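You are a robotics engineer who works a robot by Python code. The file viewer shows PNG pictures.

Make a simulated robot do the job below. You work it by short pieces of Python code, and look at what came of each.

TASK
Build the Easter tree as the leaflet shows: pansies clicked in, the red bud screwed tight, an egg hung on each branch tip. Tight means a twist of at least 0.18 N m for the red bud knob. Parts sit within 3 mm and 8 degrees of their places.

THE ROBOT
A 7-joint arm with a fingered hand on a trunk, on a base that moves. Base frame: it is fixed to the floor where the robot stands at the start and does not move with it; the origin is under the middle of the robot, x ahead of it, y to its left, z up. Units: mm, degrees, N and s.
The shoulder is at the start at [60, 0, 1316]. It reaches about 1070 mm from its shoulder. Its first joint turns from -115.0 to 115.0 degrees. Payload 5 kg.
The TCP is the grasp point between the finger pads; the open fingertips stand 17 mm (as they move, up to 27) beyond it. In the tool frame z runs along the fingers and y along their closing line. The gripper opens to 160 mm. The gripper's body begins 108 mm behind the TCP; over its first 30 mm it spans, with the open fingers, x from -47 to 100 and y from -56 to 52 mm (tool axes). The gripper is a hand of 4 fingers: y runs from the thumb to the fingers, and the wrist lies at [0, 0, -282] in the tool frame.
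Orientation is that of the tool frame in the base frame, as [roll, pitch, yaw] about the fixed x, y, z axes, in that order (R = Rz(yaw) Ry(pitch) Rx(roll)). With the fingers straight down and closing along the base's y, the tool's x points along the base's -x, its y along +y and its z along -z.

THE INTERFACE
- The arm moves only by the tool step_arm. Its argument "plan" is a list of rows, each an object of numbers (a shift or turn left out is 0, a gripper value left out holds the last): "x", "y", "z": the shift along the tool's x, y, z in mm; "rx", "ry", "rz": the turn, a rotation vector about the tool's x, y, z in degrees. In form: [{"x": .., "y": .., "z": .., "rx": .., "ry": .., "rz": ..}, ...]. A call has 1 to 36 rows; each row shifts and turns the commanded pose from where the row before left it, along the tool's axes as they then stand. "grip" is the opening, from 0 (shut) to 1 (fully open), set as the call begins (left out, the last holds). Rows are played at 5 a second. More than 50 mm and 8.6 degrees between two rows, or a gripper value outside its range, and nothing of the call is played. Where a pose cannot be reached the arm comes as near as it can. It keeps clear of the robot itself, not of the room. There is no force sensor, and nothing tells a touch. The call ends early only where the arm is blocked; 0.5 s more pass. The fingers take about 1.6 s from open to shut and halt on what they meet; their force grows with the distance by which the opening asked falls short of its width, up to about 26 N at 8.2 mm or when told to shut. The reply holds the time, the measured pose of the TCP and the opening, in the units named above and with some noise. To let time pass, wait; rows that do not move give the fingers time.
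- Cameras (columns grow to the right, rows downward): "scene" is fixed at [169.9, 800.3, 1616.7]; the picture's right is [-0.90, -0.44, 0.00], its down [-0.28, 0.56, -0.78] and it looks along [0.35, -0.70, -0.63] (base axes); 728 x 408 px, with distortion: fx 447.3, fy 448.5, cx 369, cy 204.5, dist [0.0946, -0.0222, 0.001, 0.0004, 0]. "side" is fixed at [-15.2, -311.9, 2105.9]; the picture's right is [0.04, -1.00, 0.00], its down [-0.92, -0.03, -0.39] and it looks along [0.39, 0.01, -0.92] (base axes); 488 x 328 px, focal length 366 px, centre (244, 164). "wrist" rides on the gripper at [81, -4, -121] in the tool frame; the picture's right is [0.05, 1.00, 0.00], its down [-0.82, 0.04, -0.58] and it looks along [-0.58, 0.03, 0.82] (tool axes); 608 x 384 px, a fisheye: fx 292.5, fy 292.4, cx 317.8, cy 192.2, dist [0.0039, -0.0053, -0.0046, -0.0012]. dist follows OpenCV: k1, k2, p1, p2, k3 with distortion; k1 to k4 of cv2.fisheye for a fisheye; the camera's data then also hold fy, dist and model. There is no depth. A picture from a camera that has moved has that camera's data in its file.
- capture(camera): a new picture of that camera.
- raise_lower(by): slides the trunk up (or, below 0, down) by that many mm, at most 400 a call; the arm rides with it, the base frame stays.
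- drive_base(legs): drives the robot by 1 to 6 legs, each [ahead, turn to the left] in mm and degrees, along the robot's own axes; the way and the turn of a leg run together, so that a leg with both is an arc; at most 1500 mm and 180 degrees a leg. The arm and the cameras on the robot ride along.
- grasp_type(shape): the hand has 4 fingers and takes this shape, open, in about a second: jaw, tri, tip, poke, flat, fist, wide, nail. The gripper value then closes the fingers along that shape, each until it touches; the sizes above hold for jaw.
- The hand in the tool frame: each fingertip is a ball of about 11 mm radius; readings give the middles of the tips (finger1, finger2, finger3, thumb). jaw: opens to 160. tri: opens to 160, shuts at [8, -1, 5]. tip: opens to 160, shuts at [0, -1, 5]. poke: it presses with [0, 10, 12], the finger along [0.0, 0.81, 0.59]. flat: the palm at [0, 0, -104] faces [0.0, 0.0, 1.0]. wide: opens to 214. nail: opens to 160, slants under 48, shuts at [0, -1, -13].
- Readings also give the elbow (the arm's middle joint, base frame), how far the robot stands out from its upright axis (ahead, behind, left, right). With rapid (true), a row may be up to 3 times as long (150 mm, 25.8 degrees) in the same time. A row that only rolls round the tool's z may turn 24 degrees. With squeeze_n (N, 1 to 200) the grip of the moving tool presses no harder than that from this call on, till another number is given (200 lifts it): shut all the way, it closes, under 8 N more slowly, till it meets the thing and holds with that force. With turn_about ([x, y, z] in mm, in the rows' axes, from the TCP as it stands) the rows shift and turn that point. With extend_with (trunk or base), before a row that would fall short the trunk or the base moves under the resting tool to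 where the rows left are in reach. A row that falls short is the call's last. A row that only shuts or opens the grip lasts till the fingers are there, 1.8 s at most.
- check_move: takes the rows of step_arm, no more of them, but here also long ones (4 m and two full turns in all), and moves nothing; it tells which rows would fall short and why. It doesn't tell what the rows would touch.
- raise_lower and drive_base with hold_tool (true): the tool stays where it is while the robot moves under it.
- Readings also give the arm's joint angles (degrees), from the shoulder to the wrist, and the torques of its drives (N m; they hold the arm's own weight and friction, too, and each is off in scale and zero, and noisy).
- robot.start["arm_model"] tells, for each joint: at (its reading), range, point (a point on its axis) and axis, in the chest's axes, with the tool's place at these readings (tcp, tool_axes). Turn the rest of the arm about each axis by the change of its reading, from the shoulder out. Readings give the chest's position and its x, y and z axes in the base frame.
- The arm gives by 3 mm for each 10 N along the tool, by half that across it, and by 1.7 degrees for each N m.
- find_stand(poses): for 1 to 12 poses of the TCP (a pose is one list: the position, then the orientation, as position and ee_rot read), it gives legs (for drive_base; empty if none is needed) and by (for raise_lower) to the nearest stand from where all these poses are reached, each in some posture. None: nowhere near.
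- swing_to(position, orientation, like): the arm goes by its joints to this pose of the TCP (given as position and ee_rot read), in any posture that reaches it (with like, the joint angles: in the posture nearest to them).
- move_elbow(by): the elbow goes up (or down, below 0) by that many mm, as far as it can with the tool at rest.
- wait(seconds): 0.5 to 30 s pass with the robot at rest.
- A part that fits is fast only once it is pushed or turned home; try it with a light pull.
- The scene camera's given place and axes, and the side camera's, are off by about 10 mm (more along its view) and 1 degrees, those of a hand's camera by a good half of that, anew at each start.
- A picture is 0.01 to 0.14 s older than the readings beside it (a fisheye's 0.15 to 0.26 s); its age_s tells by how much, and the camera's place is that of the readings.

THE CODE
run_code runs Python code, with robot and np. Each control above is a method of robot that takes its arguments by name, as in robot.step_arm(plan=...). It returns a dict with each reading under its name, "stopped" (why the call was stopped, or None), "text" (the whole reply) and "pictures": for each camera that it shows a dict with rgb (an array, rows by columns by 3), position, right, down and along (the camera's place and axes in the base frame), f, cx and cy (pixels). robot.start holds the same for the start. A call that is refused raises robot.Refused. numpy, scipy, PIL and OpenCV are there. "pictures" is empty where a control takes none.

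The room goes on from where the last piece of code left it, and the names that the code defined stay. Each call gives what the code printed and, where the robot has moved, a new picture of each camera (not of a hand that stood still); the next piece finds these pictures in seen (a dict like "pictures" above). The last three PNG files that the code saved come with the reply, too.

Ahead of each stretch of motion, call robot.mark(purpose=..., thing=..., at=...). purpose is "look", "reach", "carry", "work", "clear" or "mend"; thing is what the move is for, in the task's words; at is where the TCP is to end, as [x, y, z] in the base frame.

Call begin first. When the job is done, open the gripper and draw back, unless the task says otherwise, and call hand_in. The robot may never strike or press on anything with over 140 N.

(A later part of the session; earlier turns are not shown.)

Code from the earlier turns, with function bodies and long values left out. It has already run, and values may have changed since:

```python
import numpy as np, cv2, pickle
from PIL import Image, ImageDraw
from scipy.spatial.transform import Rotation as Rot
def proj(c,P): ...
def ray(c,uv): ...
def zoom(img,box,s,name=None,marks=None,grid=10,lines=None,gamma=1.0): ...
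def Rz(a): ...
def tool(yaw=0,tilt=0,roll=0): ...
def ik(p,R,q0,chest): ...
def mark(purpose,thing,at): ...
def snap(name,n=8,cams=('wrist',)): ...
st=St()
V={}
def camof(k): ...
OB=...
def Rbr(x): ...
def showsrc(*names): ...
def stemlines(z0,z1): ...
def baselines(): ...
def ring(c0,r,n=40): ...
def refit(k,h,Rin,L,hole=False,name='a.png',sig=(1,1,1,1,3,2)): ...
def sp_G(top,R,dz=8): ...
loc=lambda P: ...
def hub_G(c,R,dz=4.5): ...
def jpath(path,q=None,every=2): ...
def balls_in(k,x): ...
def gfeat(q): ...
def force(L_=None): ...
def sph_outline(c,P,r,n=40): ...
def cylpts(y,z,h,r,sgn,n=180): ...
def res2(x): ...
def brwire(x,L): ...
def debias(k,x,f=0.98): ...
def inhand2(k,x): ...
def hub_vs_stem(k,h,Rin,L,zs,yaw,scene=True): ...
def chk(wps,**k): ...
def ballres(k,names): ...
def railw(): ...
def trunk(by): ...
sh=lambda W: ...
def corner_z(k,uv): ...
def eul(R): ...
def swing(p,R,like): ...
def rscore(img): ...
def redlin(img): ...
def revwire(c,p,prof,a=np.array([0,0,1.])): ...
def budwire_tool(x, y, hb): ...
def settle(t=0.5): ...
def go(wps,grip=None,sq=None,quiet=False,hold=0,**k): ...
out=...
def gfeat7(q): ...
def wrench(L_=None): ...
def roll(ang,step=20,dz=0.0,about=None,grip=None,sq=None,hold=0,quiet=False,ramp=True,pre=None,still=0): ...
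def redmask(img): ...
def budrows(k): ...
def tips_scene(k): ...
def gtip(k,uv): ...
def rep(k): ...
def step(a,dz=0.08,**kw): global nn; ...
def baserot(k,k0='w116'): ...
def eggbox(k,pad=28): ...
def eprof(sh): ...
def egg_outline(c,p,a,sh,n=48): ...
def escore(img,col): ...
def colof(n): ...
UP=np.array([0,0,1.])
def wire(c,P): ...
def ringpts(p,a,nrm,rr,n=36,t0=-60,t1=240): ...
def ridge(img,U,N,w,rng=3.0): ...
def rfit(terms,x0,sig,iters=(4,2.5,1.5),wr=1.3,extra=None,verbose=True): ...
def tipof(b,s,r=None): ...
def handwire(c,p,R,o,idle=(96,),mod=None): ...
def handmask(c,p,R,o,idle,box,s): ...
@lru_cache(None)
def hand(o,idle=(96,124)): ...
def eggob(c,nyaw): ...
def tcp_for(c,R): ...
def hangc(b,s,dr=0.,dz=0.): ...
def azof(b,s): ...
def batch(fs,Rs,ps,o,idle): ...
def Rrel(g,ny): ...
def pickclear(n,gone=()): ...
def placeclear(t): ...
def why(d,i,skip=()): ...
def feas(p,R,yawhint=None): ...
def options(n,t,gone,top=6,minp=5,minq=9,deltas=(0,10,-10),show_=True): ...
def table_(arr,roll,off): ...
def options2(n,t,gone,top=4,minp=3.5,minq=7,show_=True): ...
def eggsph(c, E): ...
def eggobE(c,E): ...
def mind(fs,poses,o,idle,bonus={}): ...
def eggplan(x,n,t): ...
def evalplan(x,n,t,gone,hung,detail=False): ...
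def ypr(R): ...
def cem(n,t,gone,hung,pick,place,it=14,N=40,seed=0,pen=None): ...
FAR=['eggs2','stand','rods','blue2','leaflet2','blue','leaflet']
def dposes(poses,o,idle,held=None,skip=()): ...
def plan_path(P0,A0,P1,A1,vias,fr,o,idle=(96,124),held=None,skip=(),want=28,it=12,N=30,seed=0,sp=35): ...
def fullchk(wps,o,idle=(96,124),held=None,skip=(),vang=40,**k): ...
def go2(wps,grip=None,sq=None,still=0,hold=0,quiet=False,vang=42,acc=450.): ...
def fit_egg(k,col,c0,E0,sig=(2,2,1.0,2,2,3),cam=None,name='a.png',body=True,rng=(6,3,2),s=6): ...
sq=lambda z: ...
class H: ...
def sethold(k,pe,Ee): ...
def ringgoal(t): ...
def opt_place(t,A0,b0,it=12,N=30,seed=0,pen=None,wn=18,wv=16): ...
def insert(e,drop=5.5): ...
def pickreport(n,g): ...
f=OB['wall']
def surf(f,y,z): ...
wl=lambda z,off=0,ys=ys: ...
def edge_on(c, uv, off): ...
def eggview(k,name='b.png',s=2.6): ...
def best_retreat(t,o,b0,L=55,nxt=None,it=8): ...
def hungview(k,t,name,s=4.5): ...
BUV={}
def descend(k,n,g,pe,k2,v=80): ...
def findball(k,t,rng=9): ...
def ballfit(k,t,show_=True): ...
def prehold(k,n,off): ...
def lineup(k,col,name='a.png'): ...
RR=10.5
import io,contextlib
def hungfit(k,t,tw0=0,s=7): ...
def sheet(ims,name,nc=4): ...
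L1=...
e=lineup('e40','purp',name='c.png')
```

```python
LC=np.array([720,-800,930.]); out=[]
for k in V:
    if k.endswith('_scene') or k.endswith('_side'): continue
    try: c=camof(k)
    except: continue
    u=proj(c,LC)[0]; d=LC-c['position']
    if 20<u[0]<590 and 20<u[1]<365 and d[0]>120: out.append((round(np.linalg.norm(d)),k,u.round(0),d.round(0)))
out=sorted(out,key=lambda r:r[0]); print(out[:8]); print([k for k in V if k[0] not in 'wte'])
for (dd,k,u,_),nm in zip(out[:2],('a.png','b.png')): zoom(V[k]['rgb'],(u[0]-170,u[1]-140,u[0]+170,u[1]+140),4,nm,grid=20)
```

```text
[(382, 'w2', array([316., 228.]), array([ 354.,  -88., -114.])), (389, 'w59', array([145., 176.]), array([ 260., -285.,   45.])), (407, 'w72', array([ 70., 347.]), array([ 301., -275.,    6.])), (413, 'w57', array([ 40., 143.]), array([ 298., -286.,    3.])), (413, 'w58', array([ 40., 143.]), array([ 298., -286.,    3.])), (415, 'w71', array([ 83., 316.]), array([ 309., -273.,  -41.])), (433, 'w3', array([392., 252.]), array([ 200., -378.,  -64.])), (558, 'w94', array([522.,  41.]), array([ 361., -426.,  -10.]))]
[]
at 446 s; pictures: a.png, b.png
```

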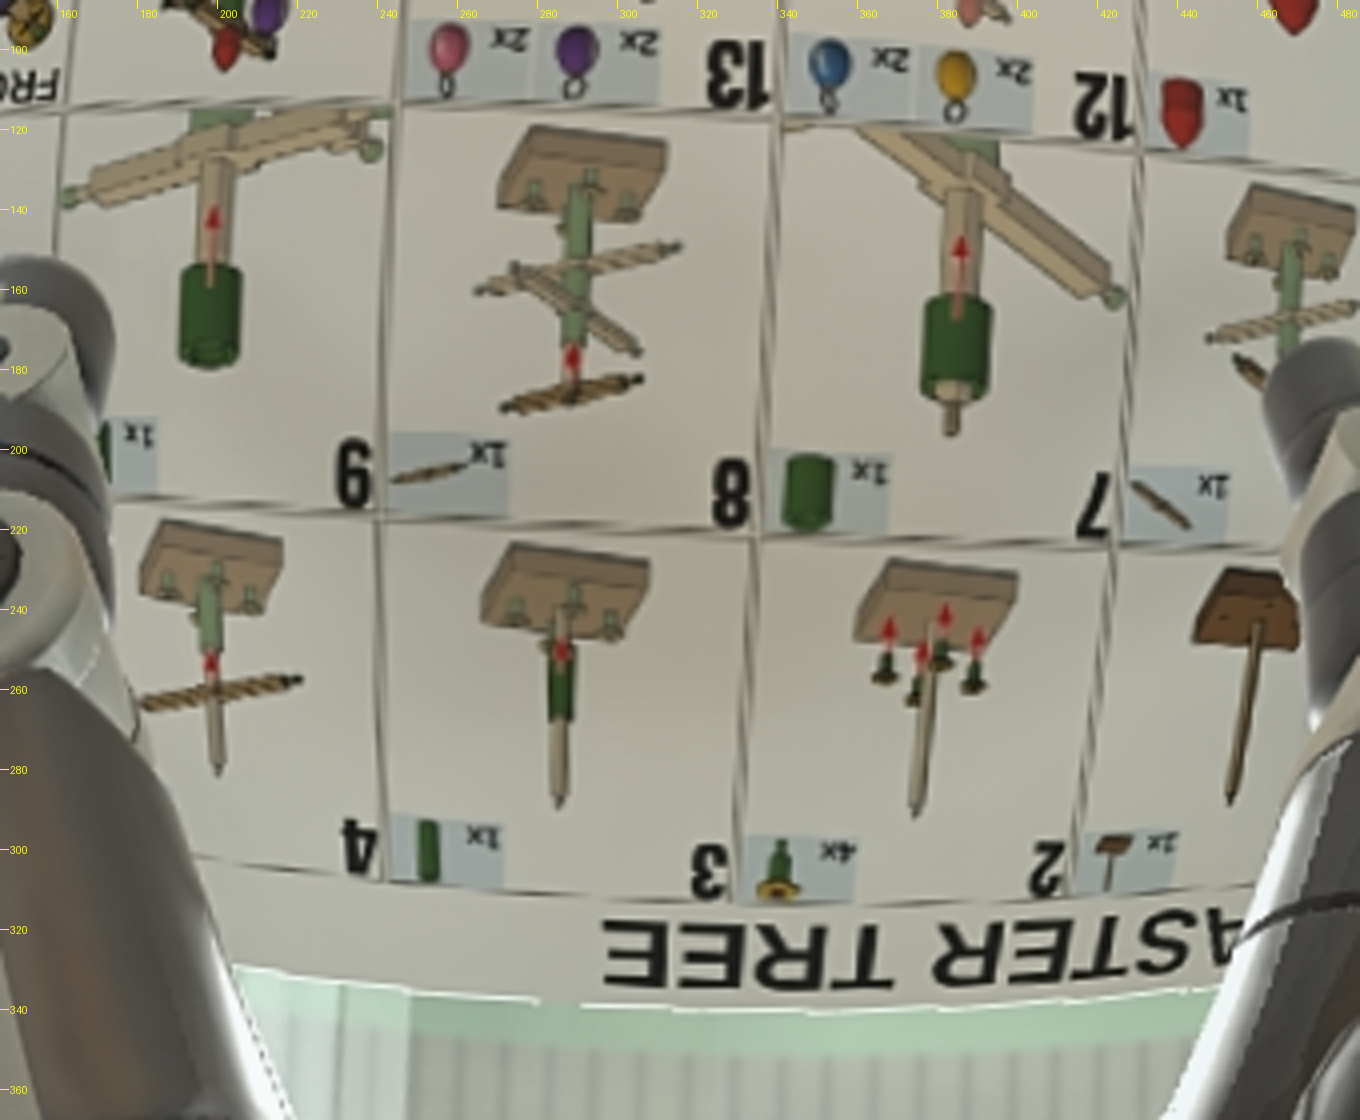

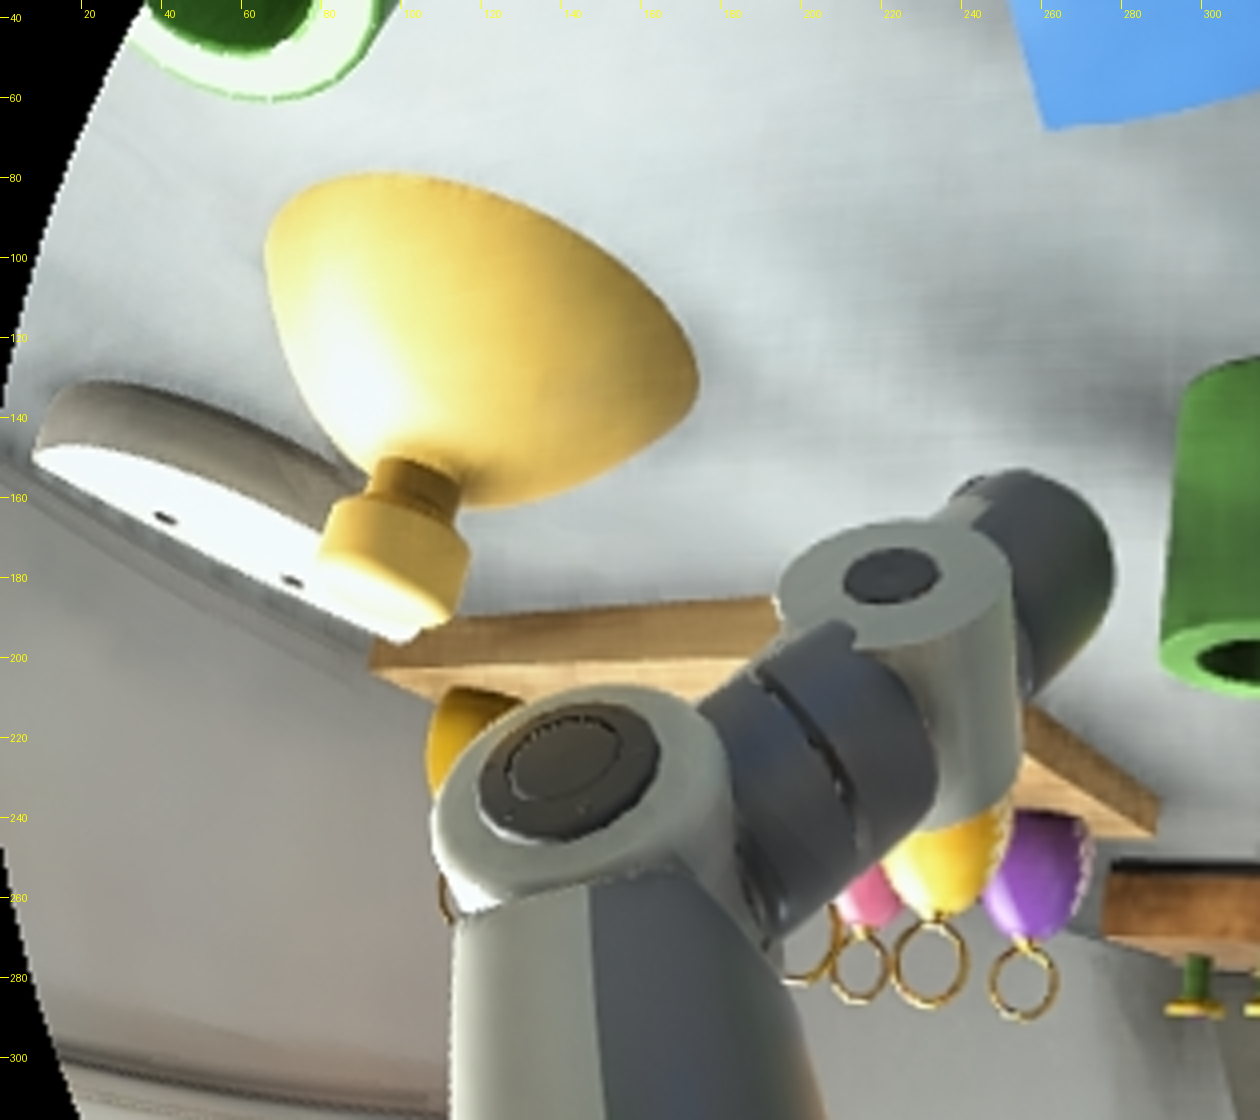

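```python
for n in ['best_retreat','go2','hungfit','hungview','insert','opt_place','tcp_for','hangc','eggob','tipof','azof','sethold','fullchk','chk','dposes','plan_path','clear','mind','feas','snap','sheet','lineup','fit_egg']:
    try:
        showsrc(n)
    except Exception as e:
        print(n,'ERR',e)
print(st.cp, ypr(st.cR), st.q)
print(list(OB.keys()))
```

```text
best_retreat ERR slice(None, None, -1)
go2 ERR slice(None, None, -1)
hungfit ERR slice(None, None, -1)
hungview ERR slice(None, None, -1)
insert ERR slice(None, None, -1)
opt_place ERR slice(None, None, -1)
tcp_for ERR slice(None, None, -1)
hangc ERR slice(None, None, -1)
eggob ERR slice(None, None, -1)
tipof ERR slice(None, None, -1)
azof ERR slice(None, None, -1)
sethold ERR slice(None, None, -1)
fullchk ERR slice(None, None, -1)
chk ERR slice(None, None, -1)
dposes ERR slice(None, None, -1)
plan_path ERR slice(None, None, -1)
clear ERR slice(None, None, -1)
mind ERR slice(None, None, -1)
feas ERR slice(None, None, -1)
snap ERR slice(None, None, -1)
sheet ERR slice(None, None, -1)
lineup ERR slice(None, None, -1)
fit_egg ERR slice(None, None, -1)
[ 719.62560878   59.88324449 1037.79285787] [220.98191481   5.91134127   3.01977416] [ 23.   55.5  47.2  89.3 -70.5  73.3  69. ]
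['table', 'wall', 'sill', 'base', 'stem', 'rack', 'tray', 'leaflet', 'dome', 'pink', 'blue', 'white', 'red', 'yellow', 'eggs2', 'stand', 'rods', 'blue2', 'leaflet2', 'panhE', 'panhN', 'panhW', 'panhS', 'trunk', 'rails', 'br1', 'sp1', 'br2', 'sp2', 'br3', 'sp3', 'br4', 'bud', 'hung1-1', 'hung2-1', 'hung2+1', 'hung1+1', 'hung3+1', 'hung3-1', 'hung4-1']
at 446 s; pictures: none, as the robot has not moved
```

```python
import inspect
OB['hung4+1']=eggob(hangc(4,1),azof(4,1))
b=best_retreat((4,1),52,H.b,nxt=np.array([0.2,0.0,1.0]))
wps=[(st.cp+55*b,None,130,0)]
print(chk(wps))
mark('clear','purple egg',st.cp+55*b)
go2(wps,grip=52/160,still=3,hold=2)
snap('e41')
hungview('e41',(4,1),'a.png')
im=hungfit('e41',(4,1)); sheet([im],'b.png',1)
```

```text
retreat [0.57 0.37 0.74] [ 8.8 12.  15.7 21.5 28.6] [(25.1, 'br4', 'ftip'), (32.2, 'wall', 'idle30'), (37.0, 'bud', 'palm')]
ok
t 449.2 stopped None pos [752.7, 80.0, 1078.8] cmd [ 750.7   80.  1078.4] dp [ 2.  -0.   0.4] drot [0.03 0.15 0.21]
  open 52.7 tip tips [[30.5, 123.8, -15.1], [-0.1, 35.8, 5.8], [-30.5, 125.3, -15.1], [-0.5, -37.7, 3.6]]
  q [19.1, 55.5, 47.4, 80.6, -69.9, 81.1, 63.0] tau [1.97, -43.44, 12.21, -6.68, -0.2, 0.04, 0.12] elbow [453.7, -78.5, 1513.3] chest [69.8, 0.3, 1314.8]
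e41 (4, 1) s 13.9 twist 2 tilt -1 -3 46
at 449 s; pictures: scene, wrist, side, a.png, b.png
```

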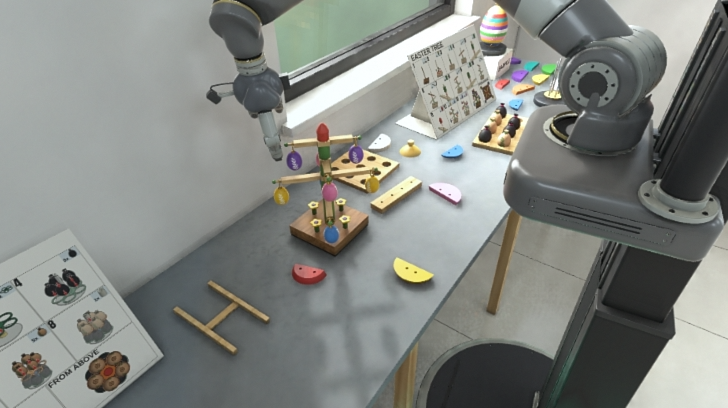

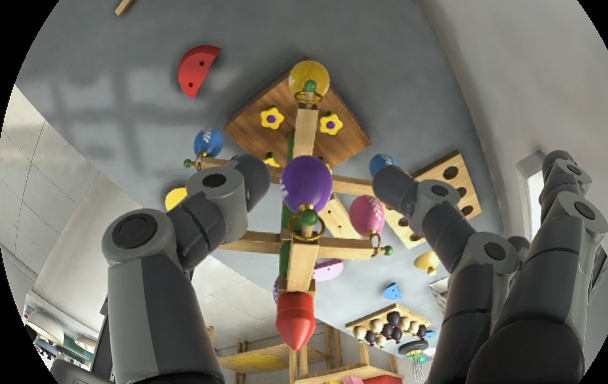

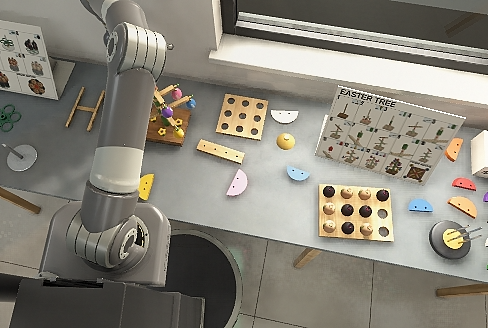

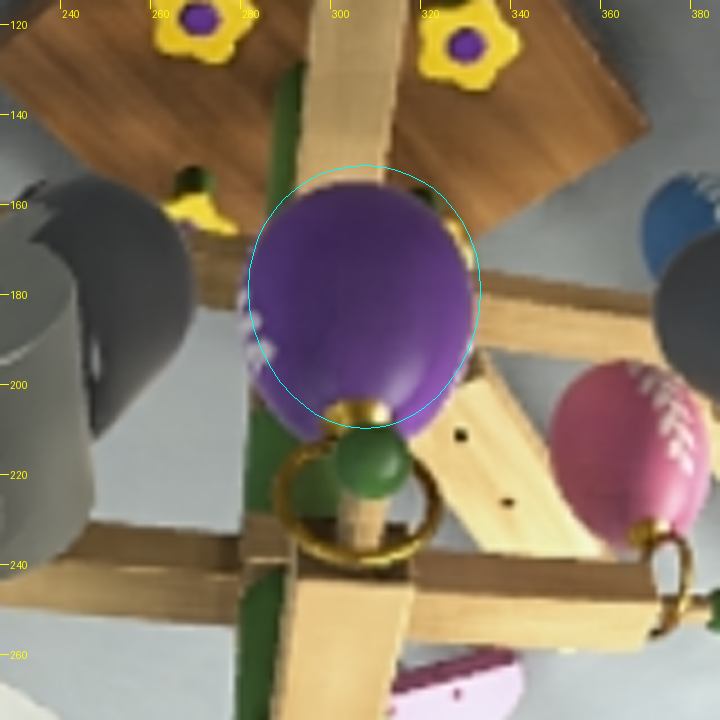

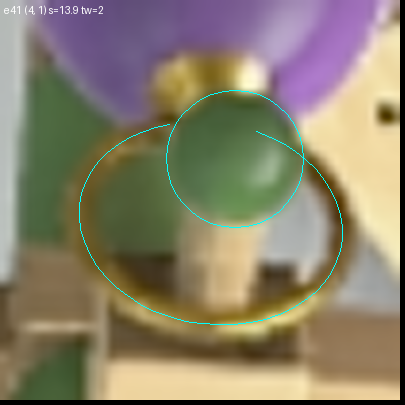

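```python
ims=[]
for t,tw in [((3,-1),-10),((2,1),0),((1,1),0),((4,1),0)]:
    try: ims.append(hungfit('e41',t,tw))
    except Exception as e: print(t,e)
sheet(ims,'a.png',4)
zoom(V['e41']['rgb'],(330,180,410,270),9,'b.png',grid=10,gamma=0.8)
print([k for k in V if k.startswith('e')])
```

```text
e41 (3, -1) s 12.0 twist 10 tilt 1 -3 31
e41 (2, 1) s 11.2 twist 1 tilt -1 1 46
e41 (1, 1) s 14.9 twist -23 tilt 1 1 43
e41 (4, 1) s 13.9 twist 2 tilt -1 -3 46
['e1', 'e1_scene', 'e2', 'e3', 'e4', 'e4_scene', 'e4_side', 'e5', 'e5_scene', 'e5_side', 'e6', 'e6_scene', 'e6_side', 'e7', 'e8', 'e9', 'e9_scene', 'e9_side', 'e10', 'e10_scene', 'e11', 'e11_scene', 'e12', 'e13', 'e14', 'e14_scene', 'e15', 'e15_scene', 'e16', 'e16_scene', 'e17', 'e18', 'e19', 'e19_scene', 'e20', 'e20_scene', 'e21', 'e21_scene', 'e22', 'e23', 'e24', 'e24_scene', 'e25', 'e25_scene', 'e26', 'e26_scene', 'e27', 'e28', 'e29', 'e29_scene', 'e30', 'e30_scene', 'e31', 'e31_scene', 'e32', 'e33', 'e34', 'e34_scene', 'e35', 'e35_scene', 'e36', 'e36_scene', 'e37', 'e38', 'e39', 'e39_scene', 'e40', 'e40_scene', 'e41']
at 449 s; pictures: a.png, b.png
```

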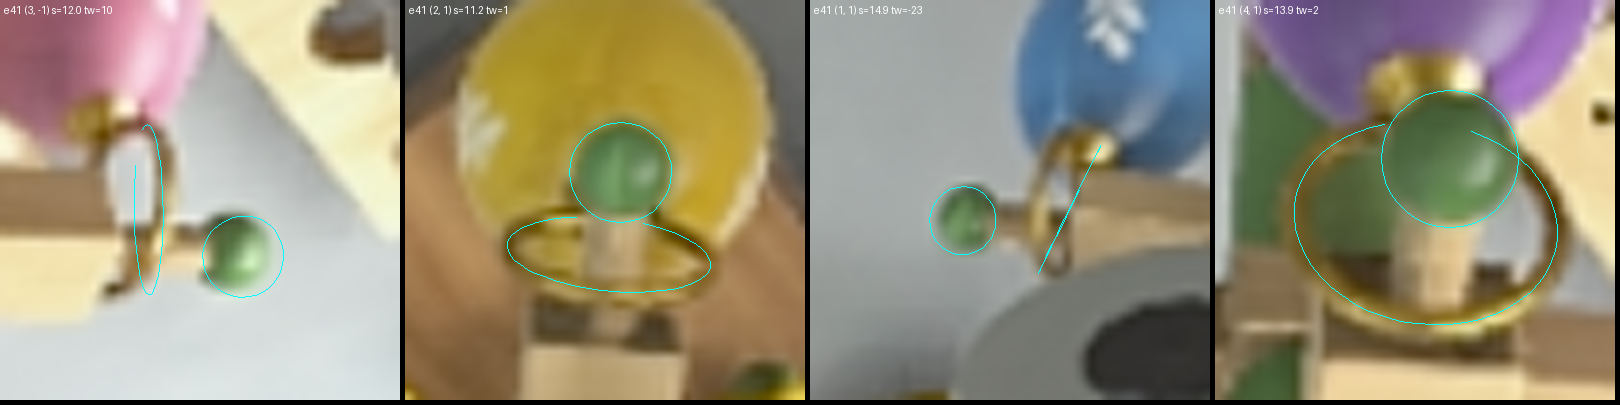

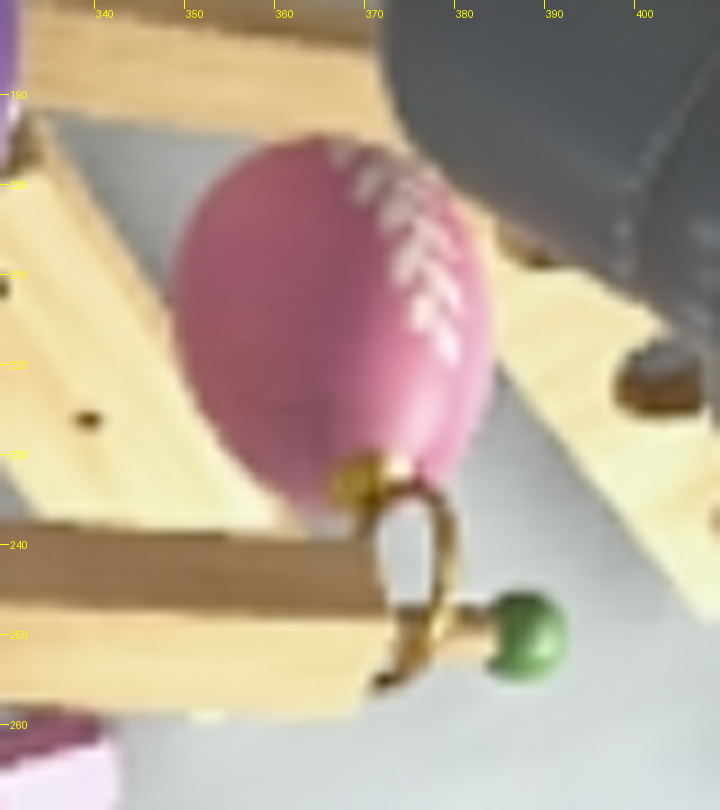

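```python
def ringc(k,t,s,tw,Bm=None,dz=4.1,rr=None):
    az=azof(*t); u=Rz(az)[:,0]; E=Rz(az+tw); rr=RR if rr is None else rr
    top=Bm-s*u+[0,0,dz]; return ringpts(top-rr*E[:,2],E[:,2],E[:,0],rr,72,0,360)[0]
def cand(k,t,L,uv=None,h=24,name='a.png'):
    c=camof(k); B=tipof(*t)
    if uv is None:
        with contextlib.redirect_stdout(io.StringIO()): uv=findball(k,t)
    d=ray(c,np.array(uv,float)); W=np.diag([1/1.5**2,1/1.5**2,1.0]); lam=(d@W@(B-c['position']))/(d@W@d); Bm=c['position']+lam*d
    print('ball',np.round(uv,1),(Bm-B).round(1),'dist',round(lam))
    wb=wire(c,egg_outline(c,Bm,UP,[5.,5.,0.],36)[0]); ims=[]
    ce=proj(c,Bm-8*Rz(azof(*t))[:,0]-[0,0,5])[0]
    for s,tw in L:
        ln=[] if s is None else [proj(c,ringc(k,t,s,tw,Bm)),wb]
        im=zoom(V[k]['rgb'],(ce[0]-h,ce[1]-h,ce[0]+h,ce[1]+h),200/h,None,grid=0,gamma=0.75,lines=ln); ImageDraw.Draw(im).text((4,4),'%s %s %s %s'%(k,t,s,tw),fill=(255,255,255)); ims.append(im)
    sheet(ims,name,4); return Bm
cand('e41',(3,-1),[(None,None),(13.5,0),(13.5,-10),(13.5,-20),(13.5,10),(13.5,20),(14.5,-10),(14.5,-15)],uv=(387.6,250.2),h=18)
```

```text
ball [387.6 250.2] [-0.8 -0.8  0.7] dist 279
at 449 s; pictures: a.png
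```

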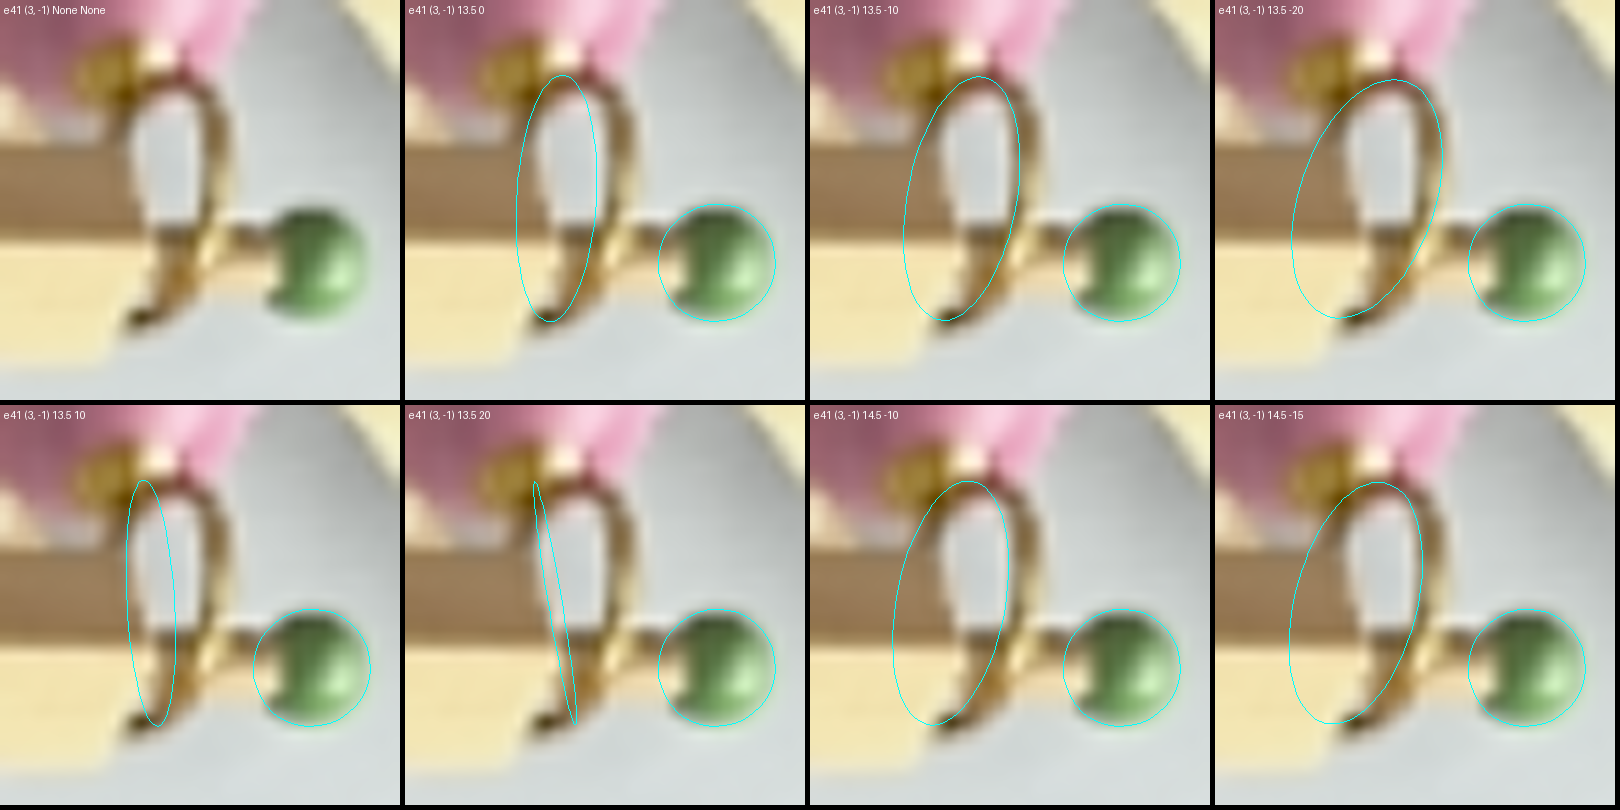

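```python
def eggc(t,s): return hangc(*t,dr=11.5-s,dz=1.5)
def opt_mend(t,s0,tw,A0,a0,b0,it=10,N=28,seed=0,pen=None,verbose=True):
    az=azof(*t); u=Rz(az)[:,0]; rs=np.random.RandomState(seed); c0=eggc(t,s0); c1=eggc(t,11.5)
    key='hung%d%+d'%t
    f2={k:f for k,f in OB.items() if k not in FAR and k!=key and f(c0[None])[0]<260}; own0={'own':eggob(c0,az+tw)}; own1={'own':eggob(c1,az)}
    def cost(x,detail=False):
        R0=tool(*x[:3]); a=x[3:6]/np.linalg.norm(x[3:6]); b=x[6:]/np.linalg.norm(x[6:]); R1=Rz(-tw)@R0; p0=tcp_for(c0,R0); p1=tcp_for(c1,R1); Rm=Rz(-tw/2)@R0
        o2=mind(f2,[(p0+s*a,R0) for s in (0,20,50)]+[(p1+s*b,R1) for s in (0,20,50)],52,(96,124))+mind(f2,[(p0,R0),(tcp_for((c0+c1)/2,Rm)+[0,0,2],Rm),(p1+[0,0,2],R1)],34,(96,))
        d3=min(mind(own0,[(p0+s*a,R0) for s in (0,8,16,26,38,52)],52,(110,))[0][0],mind(own1,[(p1+s*b,R1) for s in (0,8,16,26,38,52)],52,(110,))[0][0])
        if detail: print('   mend',x[:3].round(0),[(round(float(v[0]),1),v[1],v[2]) for v in sorted(o2)[:5]],'own %.1f'%d3,'a',a.round(2),'b',b.round(2),'\n     q',[None if q is None else q.round(0).tolist() for q in (feas(p0,R0),feas(p1,R1))])
        return np.sum(np.exp(-(np.array([o[0] for o in o2])-10)/4))+0.5*np.exp(-(d3-3)/2.5)+(x[2]/10)**2*0.3+(pen(x) if pen else 0)
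    m=np.r_[A0,a0,b0].astype(float); s=np.r_[8,5,3,np.full(6,0.25)]; best=(cost(m),m.copy())
    for k in range(it):
        X=m+s*rs.randn(N,9); X[0]=best[1]; c=np.array([cost(x) for x in X]); o=c.argsort()[:7]; best=(c[o[0]],X[o[0]].copy()); m=X[o].mean(0); s=0.6*s+0.4*X[o].std(0)*1.2
    x=best[1]; print('cost %.2f'%cost(x,True)); return x[:3],x[3:6]/np.linalg.norm(x[3:6]),x[6:]/np.linalg.norm(x[6:])
import time as _t
u=Rz(217.6)[:,0]; t0=_t.time()
M1=opt_mend((2,-1),9.4,-44,(215,-35,0),u+[0,0,0.6],u+[0,0,0.6]); print(_t.time()-t0)
M2=opt_mend((2,-1),9.4,-44,(355,28,0),u+[0,0,0.6],u+[0,0,0.6],pen=lambda x:((x[0]-352)/8)**2*0.2)
M3=opt_mend((2,-1),9.4,-44,(45,28,0),u+[0,0,0.6],u+[0,0,0.6],pen=lambda x:((x[0]-50)/8)**2*0.2)
```

```text
mend [189. -56.  -0.] [(26.8, 'br2', 'ttip'), (31.1, 'br2', 'ttip'), (44.8, 'hung3-1', 'idle30'), (45.3, 'hung3-1', 'idle30'), (52.5, 'br1', 'idle30')] own 7.4 a [-0.91 -0.27  0.32] b [-0.53 -0.75  0.39] 
     q [[68.0, 73.0, 31.0, 144.0, -11.0, -67.0, 56.0], [83.0, 75.0, 43.0, 122.0, 24.0, 21.0, -58.0]]
cost 0.11
4.270126581192017
   mend [362.  48.   3.] [(22.8, 'hung3+1', 'idle-30'), (23.7, 'hung3+1', 'idle-30'), (27.6, 'br2', 'td'), (28.2, 'br2', 'ftip'), (42.1, 'br1', 'idle-30')] own 7.5 a [-0.85 -0.19  0.49] b [-0.72 -0.53  0.46] 
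     q [[54.0, 62.0, 28.0, 146.0, 4.0, -68.0, -110.0], [87.0, 76.0, 50.0, 127.0, -29.0, 8.0, -172.0]]
cost 0.50
   mend [49. 49.  1.] [(19.8, 'br2', 'td'), (24.2, 'br2', 'td'), (44.8, 'hung3-1', 'tm'), (45.8, 'hung3-1', 'tm'), (50.6, 'hung4-1', 'tm')] own 7.4 a [-0.77 -0.64  0.04] b [-0.21 -0.95  0.25] 
     q [[88.0, 77.0, 51.0, 127.0, -33.0, 10.0, -172.0], [42.0, 61.0, 13.0, 100.0, 14.0, 67.0, 100.0]]
cost 0.21
at 449 s; pictures: none, as the robot has not moved
```

```python
def scan(t,s0,tw,As):
    az=azof(*t); c0=eggc(t,s0); c1=eggc(t,11.5); key='hung%d%+d'%t
    f2={k:f for k,f in OB.items() if k not in FAR and k!=key and f(c0[None])[0]<260}
    for A in As:
        R0=tool(*A); R1=Rz(-tw)@R0; Rm=Rz(-tw/2)@R0; p0=tcp_for(c0,R0); p1=tcp_for(c1,R1)
        o2=mind(f2,[(p0,R0),(p1,R1)],52,(96,124))+mind(f2,[(p0,R0),(tcp_for((c0+c1)/2,Rm)+[0,0,2],Rm),(p1+[0,0,2],R1)],34,(96,))
        qs=[feas(p0,R0),feas(p1,R1)]
        print(A,[(round(float(v[0]),1),v[1],v[2]) for v in sorted(o2)[:2]],[None if q is None else q.round(0).astype(int).tolist() for q in qs])
scan((2,-1),9.4,-44,[(h,tl,r) for h in (195,217,235,250) for tl in (-20,-33) for r in (0,11)])
scan((2,-1),9.4,-44,[(h,tl,r) for h in (320,340,355) for tl in (10,25) for r in (0,-11,11)])
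scan((2,-1),9.4,-44,[(h,tl,r) for h in (35,50,65) for tl in (15,25) for r in (0,-11)])
print([ (j['range']) for j in robot.start['arm_model']['joints']] if 'joints' in robot.start['arm_model'] else robot.start['arm_model'])
```

```text
(195, -20, 0) [(-11.8, 'br4', 'cam'), (-11.8, 'br4', 'cam')] [[36, 42, 23, 135, 22, -14, 40], [38, 44, 20, 125, 27, 13, -26]]
(195, -20, 11) [(-12.5, 'br4', 'cam'), (-12.5, 'br4', 'cam')] [[8, 39, 4, 138, 22, -24, 61], [48, 46, 32, 134, 24, -10, -14]]
(195, -33, 0) [(9.4, 'br4', 'cam'), (9.4, 'br4', 'cam')] [[56, 52, 36, 141, 13, -34, 42], [59, 53, 33, 125, 31, 15, -43]]
(195, -33, 11) [(8.6, 'br4', 'cam'), (8.6, 'br4', 'cam')] [[29, 46, 19, 144, 20, -50, 65], [71, 60, 45, 134, 23, -9, -30]]
(217, -20, 0) [(-12.0, 'hung3-1', 'idle30'), (-9.6, 'br4', 'cam')] [[43, 44, 27, 131, 26, -2, 3], [29, 44, 11, 119, 22, 28, -47]]
(217, -20, 11) [(-5.7, 'hung3-1', 'idle30'), (-3.3, 'hung4-1', 'cam')] [[35, 42, 23, 138, 21, -22, 25], [46, 46, 27, 128, 30, 7, -49]]
(217, -33, 0) [(-8.8, 'hung3-1', 'idle30'), (7.7, 'br4', 'cam')] [[69, 58, 43, 134, 21, -11, -6], [42, 50, 17, 115, 25, 38, -62]]
(217, -33, 11) [(4.4, 'hung3-1', 'idle30'), (13.0, 'hung3-1', 'idle30')] [[62, 56, 39, 141, 13, -34, 18], [58, 53, 31, 124, 33, 19, -66]]
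(235, -20, 0) [(-9.9, 'br4', 'cam'), (-9.9, 'br4', 'cam')] [[40, 44, 22, 127, 28, 11, -22], [23, 46, 5, 114, 16, 39, -61]]
(235, -20, 11) [(-5.8, 'hung4-1', 'idleP30'), (-5.5, 'hung4-1', 'idleP30')] [[47, 46, 31, 135, 23, -13, -7], [38, 45, 18, 122, 28, 22, -69]]
(235, -33, 0) [(-3.2, 'br1', 'idle-30'), (-1.3, 'hung3-1', 'idle30')] [[62, 54, 36, 127, 30, 10, -38], [31, 52, 8, 107, 15, 53, -73]]
(235, -33, 11) [(-5.7, 'hung3-1', 'idle30'), (10.3, 'br2', 'idle30')] [[72, 60, 45, 135, 20, -14, -22], [43, 51, 17, 115, 26, 39, -80]]
(250, -20, 0) [(-16.7, 'br2', 'idle30'), (-15.6, 'br2', 'idle30')] [[34, 44, 15, 122, 26, 21, -38], [18, 47, 1, 110, 11, 45, -73]]
(250, -20, 11) [(-16.4, 'br2', 'idle30'), (-16.1, 'hung4-1', 'idleP30')] [[50, 46, 31, 131, 28, -2, -33], [30, 45, 11, 117, 23, 33, -82]]
(250, -33, 0) [(-12.4, 'br2', 'idle30'), (-11.9, 'br2', 'idle30')] [[50, 50, 24, 120, 29, 27, -54], [24, 54, 3, 101, 8, 62, -82]]
(250, -33, 11) [(-10.6, 'br2', 'idle30'), (-8.6, 'br2', 'idle30')] [[67, 57, 40, 129, 30, 4, -51], [34, 52, 10, 108, 18, 51, -88]]
(320, 10, 0) [(-21.2, 'hung4-1', 'idleP-30'), (-21.2, 'hung4-1', 'idleP-30')] [[-8, 40, -12, 128, 13, 6, -67], [10, 39, 2, 129, 19, 3, -124]]
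(320, 10, -11) [(-24.8, 'sp1', 'idle-30'), (-19.4, 'stem', 'idle-30')] [[-24, 45, -24, 122, 1, 20, -54], [-15, 40, -17, 130, 13, 1, -103]]
(320, 10, 11) [(-24.3, 'hung4-1', 'idleP-30'), (-24.3, 'hung4-1', 'idleP-30')] [[21, 39, 11, 133, 21, -6, -83], [30, 41, 15, 126, 24, 11, -143]]
(320, 25, 0) [(-15.7, 'br2', 'idle-30'), (-14.8, 'br2', 'idle-30')] [[-26, 43, -23, 136, 20, -16, -51], [33, 43, 22, 139, 19, -27, -119]]
(320, 25, -11) [(-22.4, 'sp1', 'idle-30'), (-17.8, 'stem', 'idle-30')] [[-44, 51, -36, 129, 8, 4, -38], [-1, 40, -2, 140, 25, -31, -101]]
(320, 25, 11) [(-14.8, 'br2', 'idle-30'), (-14.8, 'br2', 'idle-30')] [[7, 40, 3, 141, 22, -33, -62], [57, 50, 37, 136, 20, -15, -142]]
(340, 10, 0) [(-16.5, 'hung4-1', 'idleP-30'), (-16.5, 'hung4-1', 'idleP-30')] [[1, 39, -6, 129, 16, 3, -92], [16, 39, 6, 128, 21, 6, -150]]
(340, 10, -11) [(-14.2, 'hung4-1', 'palm'), (-14.2, 'hung4-1', 'palm')] [[-23, 43, -23, 126, 6, 11, -74], [-3, 39, -7, 132, 18, -5, -131]]
(340, 10, 11) [(-22.8, 'hung4-1', 'idleP-30'), (-22.8, 'hung4-1', 'idleP-30')] [[29, 40, 17, 131, 24, 0, -112], [25, 42, 10, 122, 22, 21, -165]]
(340, 25, 0) [(-2.5, 'hung3+1', 'idle-30'), (3.4, 'hung4-1', 'idleP-30')] [[0, 40, -2, 139, 22, -27, -81], [51, 47, 34, 136, 21, -16, -156]]
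(340, 25, -11) [(-1.9, 'br1', 'idle-30'), (-1.9, 'br1', 'idle-30')] [[-34, 46, -28, 135, 21, -14, -65], [30, 43, 20, 140, 20, -33, -133]]
(340, 25, 11) [(-4.1, 'hung3+1', 'idle-30'), (0.1, 'hung4-1', 'idleP-30')] [[36, 44, 24, 140, 17, -31, -96], [57, 50, 35, 129, 21, 3, -172]]
(355, 10, 0) [(-10.7, 'br4', 'box2'), (-9.7, 'br4', 'box2')] [[7, 38, 0, 129, 18, 3, -112], [19, 40, 7, 126, 20, 10, -168]]
(355, 10, -11) [(-15.2, 'br4', 'box2'), (-15.2, 'br4', 'box2')] [[-19, 41, -20, 129, 11, 4, -92], [9, 38, 2, 133, 20, -7, -152]]
(355, 10, 11) [(-12.2, 'hung4-1', 'idleP-30'), (-12.2, 'hung4-1', 'idleP-30')] [[31, 41, 16, 128, 25, 7, -132], [25, 43, 10, 118, 12, 27, -172]]
(355, 25, 0) [(-4.9, 'hung3+1', 'idle-30'), (14.4, 'hung4-1', 'idleP-30')] [[22, 41, 14, 140, 20, -29, -104], [53, 48, 34, 132, 14, -5, -172]]
(355, 25, -11) [(-0.2, 'hung3+1', 'idle-30'), (1.6, 'br1', 'idle-30')] [[-14, 41, -13, 139, 25, -27, -88], [48, 47, 32, 139, 18, -26, -161]]
(355, 25, 11) [(4.6, 'hung3+1', 'idle-30'), (10.6, 'hung4-1', 'idleP-30')] [[52, 48, 34, 138, 17, -22, -125], [56, 51, 34, 124, 1, 15, -172]]
(35, 15, 0) [(2.7, 'br4', 'box2'), (3.2, 'br4', 'box2')] [[31, 41, 17, 129, 25, 3, -169], [24, 43, 8, 120, 21, 25, 141]]
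(35, 15, -11) [(3.4, 'br4', 'palm'), (3.7, 'br4', 'palm')] [[20, 39, 11, 136, 22, -15, -150], [39, 43, 23, 129, 27, 3, 141]]
(35, 25, 0) [(18.7, 'br2', 'td'), (23.4, 'br4', 'box2')] [[54, 48, 34, 133, 19, -8, -172], [36, 46, 15, 118, 25, 30, 128]]
(35, 25, -11) [(14.7, 'br2', 'td'), (20.9, 'br2', 'td')] [[45, 46, 30, 140, 19, -28, -154], [53, 49, 31, 127, 31, 9, 126]]
(50, 15, 0) [(-1.3, 'br4', 'palm'), (-1.2, 'hung4-1', 'palm')] [[34, 42, 19, 127, 8, 9, -172], [20, 43, 4, 117, 17, 32, 128]]
(50, 15, -11) [(-1.6, 'br4', 'palm'), (-1.2, 'br4', 'palm')] [[30, 40, 18, 134, 17, -11, -168], [36, 43, 19, 126, 27, 13, 122]]
(50, 25, 0) [(13.3, 'br2', 'td'), (17.9, 'br2', 'tm')] [[54, 49, 34, 129, -2, 4, -172], [29, 47, 8, 113, 18, 41, 117]]
(50, 25, -11) [(9.9, 'br2', 'td'), (14.6, 'br2', 'td')] [[53, 48, 34, 137, 11, -17, -172], [43, 47, 21, 121, 29, 24, 110]]
(65, 15, 0) [(-11.1, 'hung4-1', 'palm'), (-10.9, 'hung4-1', 'palm')] [[27, 42, 11, 124, 25, 18, 154], [16, 45, 1, 114, 13, 37, 116]]
(65, 15, -11) [(-6.2, 'br4', 'palm'), (-5.7, 'br4', 'palm')] [[39, 42, 24, 132, 26, -5, 161], [31, 43, 13, 122, 25, 23, 107]]
(65, 25, 0) [(5.4, 'br2', 'tm'), (8.2, 'br2', 'tm')] [[43, 46, 22, 123, 30, 19, 139], [22, 49, 3, 108, 12, 49, 107]]
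(65, 25, -11) [(3.6, 'br2', 'td'), (6.5, 'br2', 'td')] [[59, 51, 38, 132, 28, -5, 147], [34, 47, 12, 116, 23, 36, 99]]
{'at': [64.46, 26.38, -32.19, 116.78, 7.67, 49.27, 147.69], 'range': [[-112.0, 112.0], [-18.0, 155.0], [-147.0, 147.0], [2.0, 147.0], [-164.0, 164.0], [-164.0, 164.0], [-172.0, 172.0]], 'point': [[60.0, 0.1, -99.9], [60.0, 0.1, 0.1], [82.2, -46.4, 104.0], [128.0, -191.1, 331.8], [103.9, -301.4, 263.7], [44.2, -471.2, 66.1], [44.2, -471.2, -3.9]], 'axis': [[0.0, -0.0001, -1.0], [0.9023, 0.4312, 0.0], [0.1916, -0.4008, 0.8959], [0.9694, -0.0657, -0.2367], [-0.2235, -0.6351, -0.7393], [0.7318, -0.463, -0.5], [0.0001, -0.0001, -1.0]], 'slides': [False, False, False, False, False, False, False], 'tcp': [44.2, -471.2, -215.6], 'tool_axes': [[-1.0, 0.0001, -0.0001], [0.0001, 1.0, -0.0001], [0.0001, -0.0001, -1.0]]}
at 449 s; pictures: none, as the robot has not moved
```

```python
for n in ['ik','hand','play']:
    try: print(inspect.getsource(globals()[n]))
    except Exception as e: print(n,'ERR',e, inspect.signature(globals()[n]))
t=(2,-1); s0=9.4; tw=-44
az=azof(*t); c0=eggc(t,s0); c1=eggc(t,11.5); key='hung%d%+d'%t
f2={k:f for k,f in OB.items() if k not in FAR and k!=key and f(c0[None])[0]<300}
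res=[]
t0=_t.time()
for h in range(0,360,12):
    row=[]
    for tl in (-65,-55,-45,-38,-30,22,30,38,45,55,65):
        R0=tool(h,tl,0); R1=Rz(-tw)@R0; Rm=Rz(-tw/2)@R0; p0=tcp_for(c0,R0); p1=tcp_for(c1,R1)
        o2=mind(f2,[(p0,R0),(p1,R1)],52,(96,124))+mind(f2,[(tcp_for((c0+c1)/2,Rm)+[0,0,2],Rm)],34,(96,))
        row.append(min(v[0] for v in o2))
    print(h,np.round(row).astype(int))
print(_t.time()-t0)
```

```text
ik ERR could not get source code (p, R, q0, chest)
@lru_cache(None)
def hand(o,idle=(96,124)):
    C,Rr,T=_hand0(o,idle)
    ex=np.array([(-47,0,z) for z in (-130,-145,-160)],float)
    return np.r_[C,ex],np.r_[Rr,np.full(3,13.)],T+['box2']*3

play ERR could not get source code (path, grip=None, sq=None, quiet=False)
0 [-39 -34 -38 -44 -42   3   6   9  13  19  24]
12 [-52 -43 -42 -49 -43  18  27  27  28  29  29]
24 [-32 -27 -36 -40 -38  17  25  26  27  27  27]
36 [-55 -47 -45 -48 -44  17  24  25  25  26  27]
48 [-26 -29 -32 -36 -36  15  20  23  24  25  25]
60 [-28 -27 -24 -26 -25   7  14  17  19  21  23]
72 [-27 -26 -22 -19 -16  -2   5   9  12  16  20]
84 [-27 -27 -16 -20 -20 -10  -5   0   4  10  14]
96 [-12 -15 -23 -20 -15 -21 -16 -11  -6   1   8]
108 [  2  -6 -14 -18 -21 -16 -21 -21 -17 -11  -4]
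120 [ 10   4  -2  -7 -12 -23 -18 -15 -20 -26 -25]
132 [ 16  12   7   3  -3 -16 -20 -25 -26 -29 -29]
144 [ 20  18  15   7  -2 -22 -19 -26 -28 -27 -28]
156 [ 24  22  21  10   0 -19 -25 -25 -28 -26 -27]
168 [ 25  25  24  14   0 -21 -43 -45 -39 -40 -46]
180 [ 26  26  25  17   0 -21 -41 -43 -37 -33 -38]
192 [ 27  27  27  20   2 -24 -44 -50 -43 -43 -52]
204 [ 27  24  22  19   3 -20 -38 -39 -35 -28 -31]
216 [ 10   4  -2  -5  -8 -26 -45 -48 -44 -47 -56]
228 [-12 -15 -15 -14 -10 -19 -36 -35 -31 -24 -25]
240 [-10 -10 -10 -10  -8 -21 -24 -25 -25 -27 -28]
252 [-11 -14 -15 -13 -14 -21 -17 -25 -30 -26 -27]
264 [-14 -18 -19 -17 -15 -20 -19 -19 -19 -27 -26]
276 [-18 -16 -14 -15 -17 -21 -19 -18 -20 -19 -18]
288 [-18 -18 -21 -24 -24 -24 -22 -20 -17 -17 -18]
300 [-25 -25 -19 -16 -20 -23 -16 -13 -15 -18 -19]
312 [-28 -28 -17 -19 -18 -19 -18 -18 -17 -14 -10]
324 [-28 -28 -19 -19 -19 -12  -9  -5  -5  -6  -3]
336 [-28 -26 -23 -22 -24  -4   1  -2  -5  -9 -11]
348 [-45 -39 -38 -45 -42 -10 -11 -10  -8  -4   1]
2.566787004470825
at 449 s; pictures: none, as the robot has not moved
```

```python
def simq(seq,chest,q=None):
    q=np.array(st.q if q is None else q,float); out=[]
    for (pa,Aa),(pb,Ab) in zip(seq[:-1],seq[1:]):
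        n=int(max(np.linalg.norm(pb-pa)/30,np.abs(np.array(Ab)-Aa).max()/8))+1
        for f in (np.arange(n)+1)/n:
            q,e=ik(pa+f*(pb-pa),tool(*(np.array(Aa)+f*(np.array(Ab)-Aa))),q,chest)
        out.append((np.round(q).astype(int).tolist(),round(float(e),1)))
    return out
A3=np.array([140,12,0.]); A4=np.array([50,10,0.]); A2=np.array([46,25,0.])
p3=tcp_for(eggc((3,-1),12.5),tool(*A3)); p4=tcp_for(eggc((4,-1),10.3),tool(*A4)); p2=tcp_for(eggc((2,-1),9.4),tool(*A2))
u3=Rz(azof(3,-1))[:,0]; u4=Rz(azof(4,-1))[:,0]
seq=[(st.cp,ypr(st.cR)),(p3+40*u3+[0,0,70],A3),(p4+45*u4+[0,0,40],A4),(p4,A4),(p4,A4+[13,0,0]),(p2+50*u4+[0,0,40],A2),(p2,A2),(p2,A2+[22,0,0]),(p2,A2+[44,0,0])]
for dz in (0,-100,-200,-300):
    print(dz)
    for r in simq(seq,np.array(st.chest)+[0,0,dz]): print('   ',r)
print(st.chest, {k:v for k,v in st.r.items() if k not in ('pictures','text')})
```

```text
0
    ([35, 57, 41, 78, -52, 80, 116], 0.0)
    ([-2, 21, -17, 128, 20, 36, 172], 0.0)
    ([-5, 29, -16, 123, 27, 33, 172], 0.0)
    ([-1, 30, -12, 121, 22, 36, 161], 0.0)
    ([43, 35, 15, 136, 69, 19, 115], 0.0)
    ([42, 44, 21, 130, 84, 11, 108], 0.0)
    ([30, 44, 8, 123, 47, 28, 118], 0.0)
    ([25, 46, 4, 115, 27, 41, 113], 0.0)
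-100
    ([35, 48, 42, 75, -50, 91, 109], 0.0)
    ([-31, 12, -48, 124, 11, 54, 172], 0.0)
    ([-29, 21, -43, 121, 21, 51, 170], 0.0)
    ([-25, 22, -40, 119, 19, 54, 157], 0.0)
    ([-3, 20, -34, 137, 54, 46, 125], 0.0)
    ([-4, 29, -28, 133, 66, 43, 123], 0.0)
    ([0, 32, -26, 125, 48, 53, 113], 0.0)
    ([2, 35, -24, 117, 32, 61, 103], 0.0)
-200
    ([33, 43, 41, 68, -51, 105, 101], 0.0)
    ([1, 1, -12, 117, -8, 68, 172], 55.3)
    ([-52, 18, -70, 115, 13, 69, 168], 0.0)
    ([-47, 18, -65, 113, 11, 71, 155], 0.0)
    ([-36, 9, -68, 134, 33, 55, 144], 0.0)
    ([-32, 21, -59, 132, 47, 56, 137], 0.0)
    ([-22, 25, -52, 124, 36, 68, 118], 0.0)
    ([-16, 28, -45, 116, 25, 78, 102], 0.0)
-300
    ([29, 40, 38, 55, -59, 125, 89], 0.0)
    ([81, -7, 63, 106, -10, 88, 172], 0.4)
    ([112, -18, 92, 106, 4, 86, 165], 14.9)
    ([112, -18, 94, 104, 4, 90, 150], 54.2)
    ([99, -14, 63, 127, 21, 75, 146], 0.0)
    ([98, 4, 78, 126, 12, 53, 172], 0.0)
    ([88, 19, 73, 119, -8, 62, 165], 0.0)
    ([79, 29, 71, 111, -24, 74, 151], 0.0)
[  69.8    0.3 1314.8] {'stopped': None, 'time': 449.2, 'position': [752.7, 80.0, 1078.8], 'ee_rot': [177.1, 6.0, 41.2], 'opening': 52.7, 'shape': 'tip', 'fingertips': [[30.5, 123.8, -15.1], [-0.1, 35.8, 5.8], [-30.5, 125.3, -15.1], [-0.5, -37.7, 3.6]], 'joint angles': [19.1, 55.5, 47.4, 80.6, -69.9, 81.1, 63.0], 'joint torques': [1.97, -43.44, 12.21, -6.68, -0.2, 0.04, 0.12], 'elbow': [453.7, -78.5, 1513.3], "joints allow a turn about the tool's z of": [210.0, -230.0], 'trunk travel left (down, up)': [-925.0, 65.0], 'robot x, y, heading': [71.7, 1.4, 0.3], 'stands out': [806.0, 302.0, 345.0, 345.0], 'chest position': [69.8, 0.3, 1314.8], 'chest axes': [[1.0, 0.0025, -0.0001], [-0.0025, 1.0, 0.0], [0.0001, 0.0, 1.0]]}
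at 449 s; pictures: none, as the robot has not moved
```

```python
scan((3,-1),12.5,-9,[(h,tl,0) for h in (120,135,150,165) for tl in (8,15)])
scan((4,-1),10.3,-13,[(h,tl,0) for h in (50,60,70) for tl in (5,12)])
A3=np.array([140,12,0.]); p3=tcp_for(eggc((3,-1),12.5),tool(*A3))
Pv=p3+42*u3+[0,0,62]
print(Pv, dposes([(Pv,tool(*A3))],52,(96,124)))
Ps,As=plan_path(st.cp,ypr(st.cR),Pv,A3,[[755,20,1105],[750,-45,1095]],[0.35,0.75],52,want=30)
wps=[(Ps[i],tool(*As[i]),200,30 if i<len(Ps)-1 else 0) for i in range(1,len(Ps))]
path=fullchk(wps,52)
```

```text
(120, 8, 0) [(10.7, 'hung4-1', 'idle-30'), (10.7, 'hung4-1', 'idle-30')] [[3, 49, -6, 91, 1, 54, 118], [3, 49, -6, 90, -1, 56, 109]]
(120, 15, 0) [(14.8, 'hung4-1', 'idle-30'), (14.8, 'hung4-1', 'idle-30')] [[8, 52, -3, 86, 0, 63, 111], [6, 53, -4, 84, -2, 66, 103]]
(135, 8, 0) [(18.9, 'bud', 'box2'), (18.9, 'bud', 'box2')] [[2, 50, -7, 89, -1, 56, 103], [1, 50, -8, 88, -2, 58, 95]]
(135, 15, 0) [(22.1, 'br3', 'td'), (29.8, 'br3', 'td')] [[5, 53, -5, 83, -3, 67, 98], [4, 54, -6, 81, -5, 70, 90]]
(150, 8, 0) [(11.4, 'hung4+1', 'tm'), (12.9, 'hung4+1', 'tm')] [[0, 50, -8, 88, -3, 58, 90], [-1, 51, -9, 88, -4, 59, 82]]
(150, 15, 0) [(15.7, 'hung4+1', 'tm'), (16.9, 'hung4+1', 'tm')] [[3, 55, -7, 80, -6, 71, 85], [1, 55, -8, 79, -8, 72, 77]]
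(165, 8, 0) [(2.7, 'hung4+1', 'tm'), (4.8, 'hung4+1', 'tm')] [[-2, 51, -9, 88, -5, 59, 76], [-3, 51, -10, 87, -5, 59, 68]]
(165, 15, 0) [(3.5, 'hung4+1', 'tm'), (5.5, 'hung4+1', 'tm')] [[0, 55, -9, 79, -9, 72, 72], [-2, 56, -10, 79, -10, 73, 65]]
(50, 5, 0) [(18.8, 'br4', 'td'), (26.1, 'br4', 'td')] [[3, 29, -4, 120, 4, 33, -165], [-6, 30, -14, 119, 13, 37, 172]]
(50, 12, 0) [(19.9, 'br4', 'td'), (27.2, 'br4', 'td')] [[17, 28, 8, 124, 10, 27, -172], [11, 29, 0, 121, 16, 33, 167]]
(60, 5, 0) [(15.8, 'br4', 'td'), (21.8, 'br4', 'tm')] [[-9, 30, -17, 120, 17, 37, 172], [2, 30, -5, 118, 5, 37, 169]]
(60, 12, 0) [(17.1, 'br4', 'td'), (23.6, 'br4', 'td')] [[10, 29, 0, 122, 17, 32, 169], [12, 30, 2, 119, 13, 36, 158]]
(70, 5, 0) [(11.2, 'br4', 'tm'), (16.3, 'br4', 'tm')] [[2, 30, -6, 119, 6, 36, 171], [2, 30, -5, 118, 5, 38, 158]]
(70, 12, 0) [(13.4, 'br4', 'tm'), (18.5, 'br4', 'tm')] [[12, 30, 2, 120, 13, 35, 161], [11, 31, 1, 117, 11, 40, 148]]
[ 730.97376066  -78.02612922 1050.30369036] [30.43230746]
T 2.2 L 277 [30. 50. 43. 44. 47. 43. 38. 34. 32.]
[[751.0, 80.0, 1078.0], [749.0, 72.0, 1151.0], [722.0, -10.0, 1145.0], [731.0, -78.0, 1050.0]] [[221.0, 6.0, 3.0], [190.0, 8.0, 2.0], [171.0, 10.0, 1.0], [140.0, 12.0, 0.0]]
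clear [(25.8, 'br4', 'ttip', np.float64(0.0)), (28.6, 'hung4+1', 'ttip', np.float64(0.0)), (30.4, 'br3', 'ttip', np.float64(1.0)), (31.5, 'wall', 'cam', np.float64(1.0)), (34.7, 'hung3-1', 'ttip', np.float64(1.0))]
14 rows ok
at 449 s; pictures: scene, wrist, side
```

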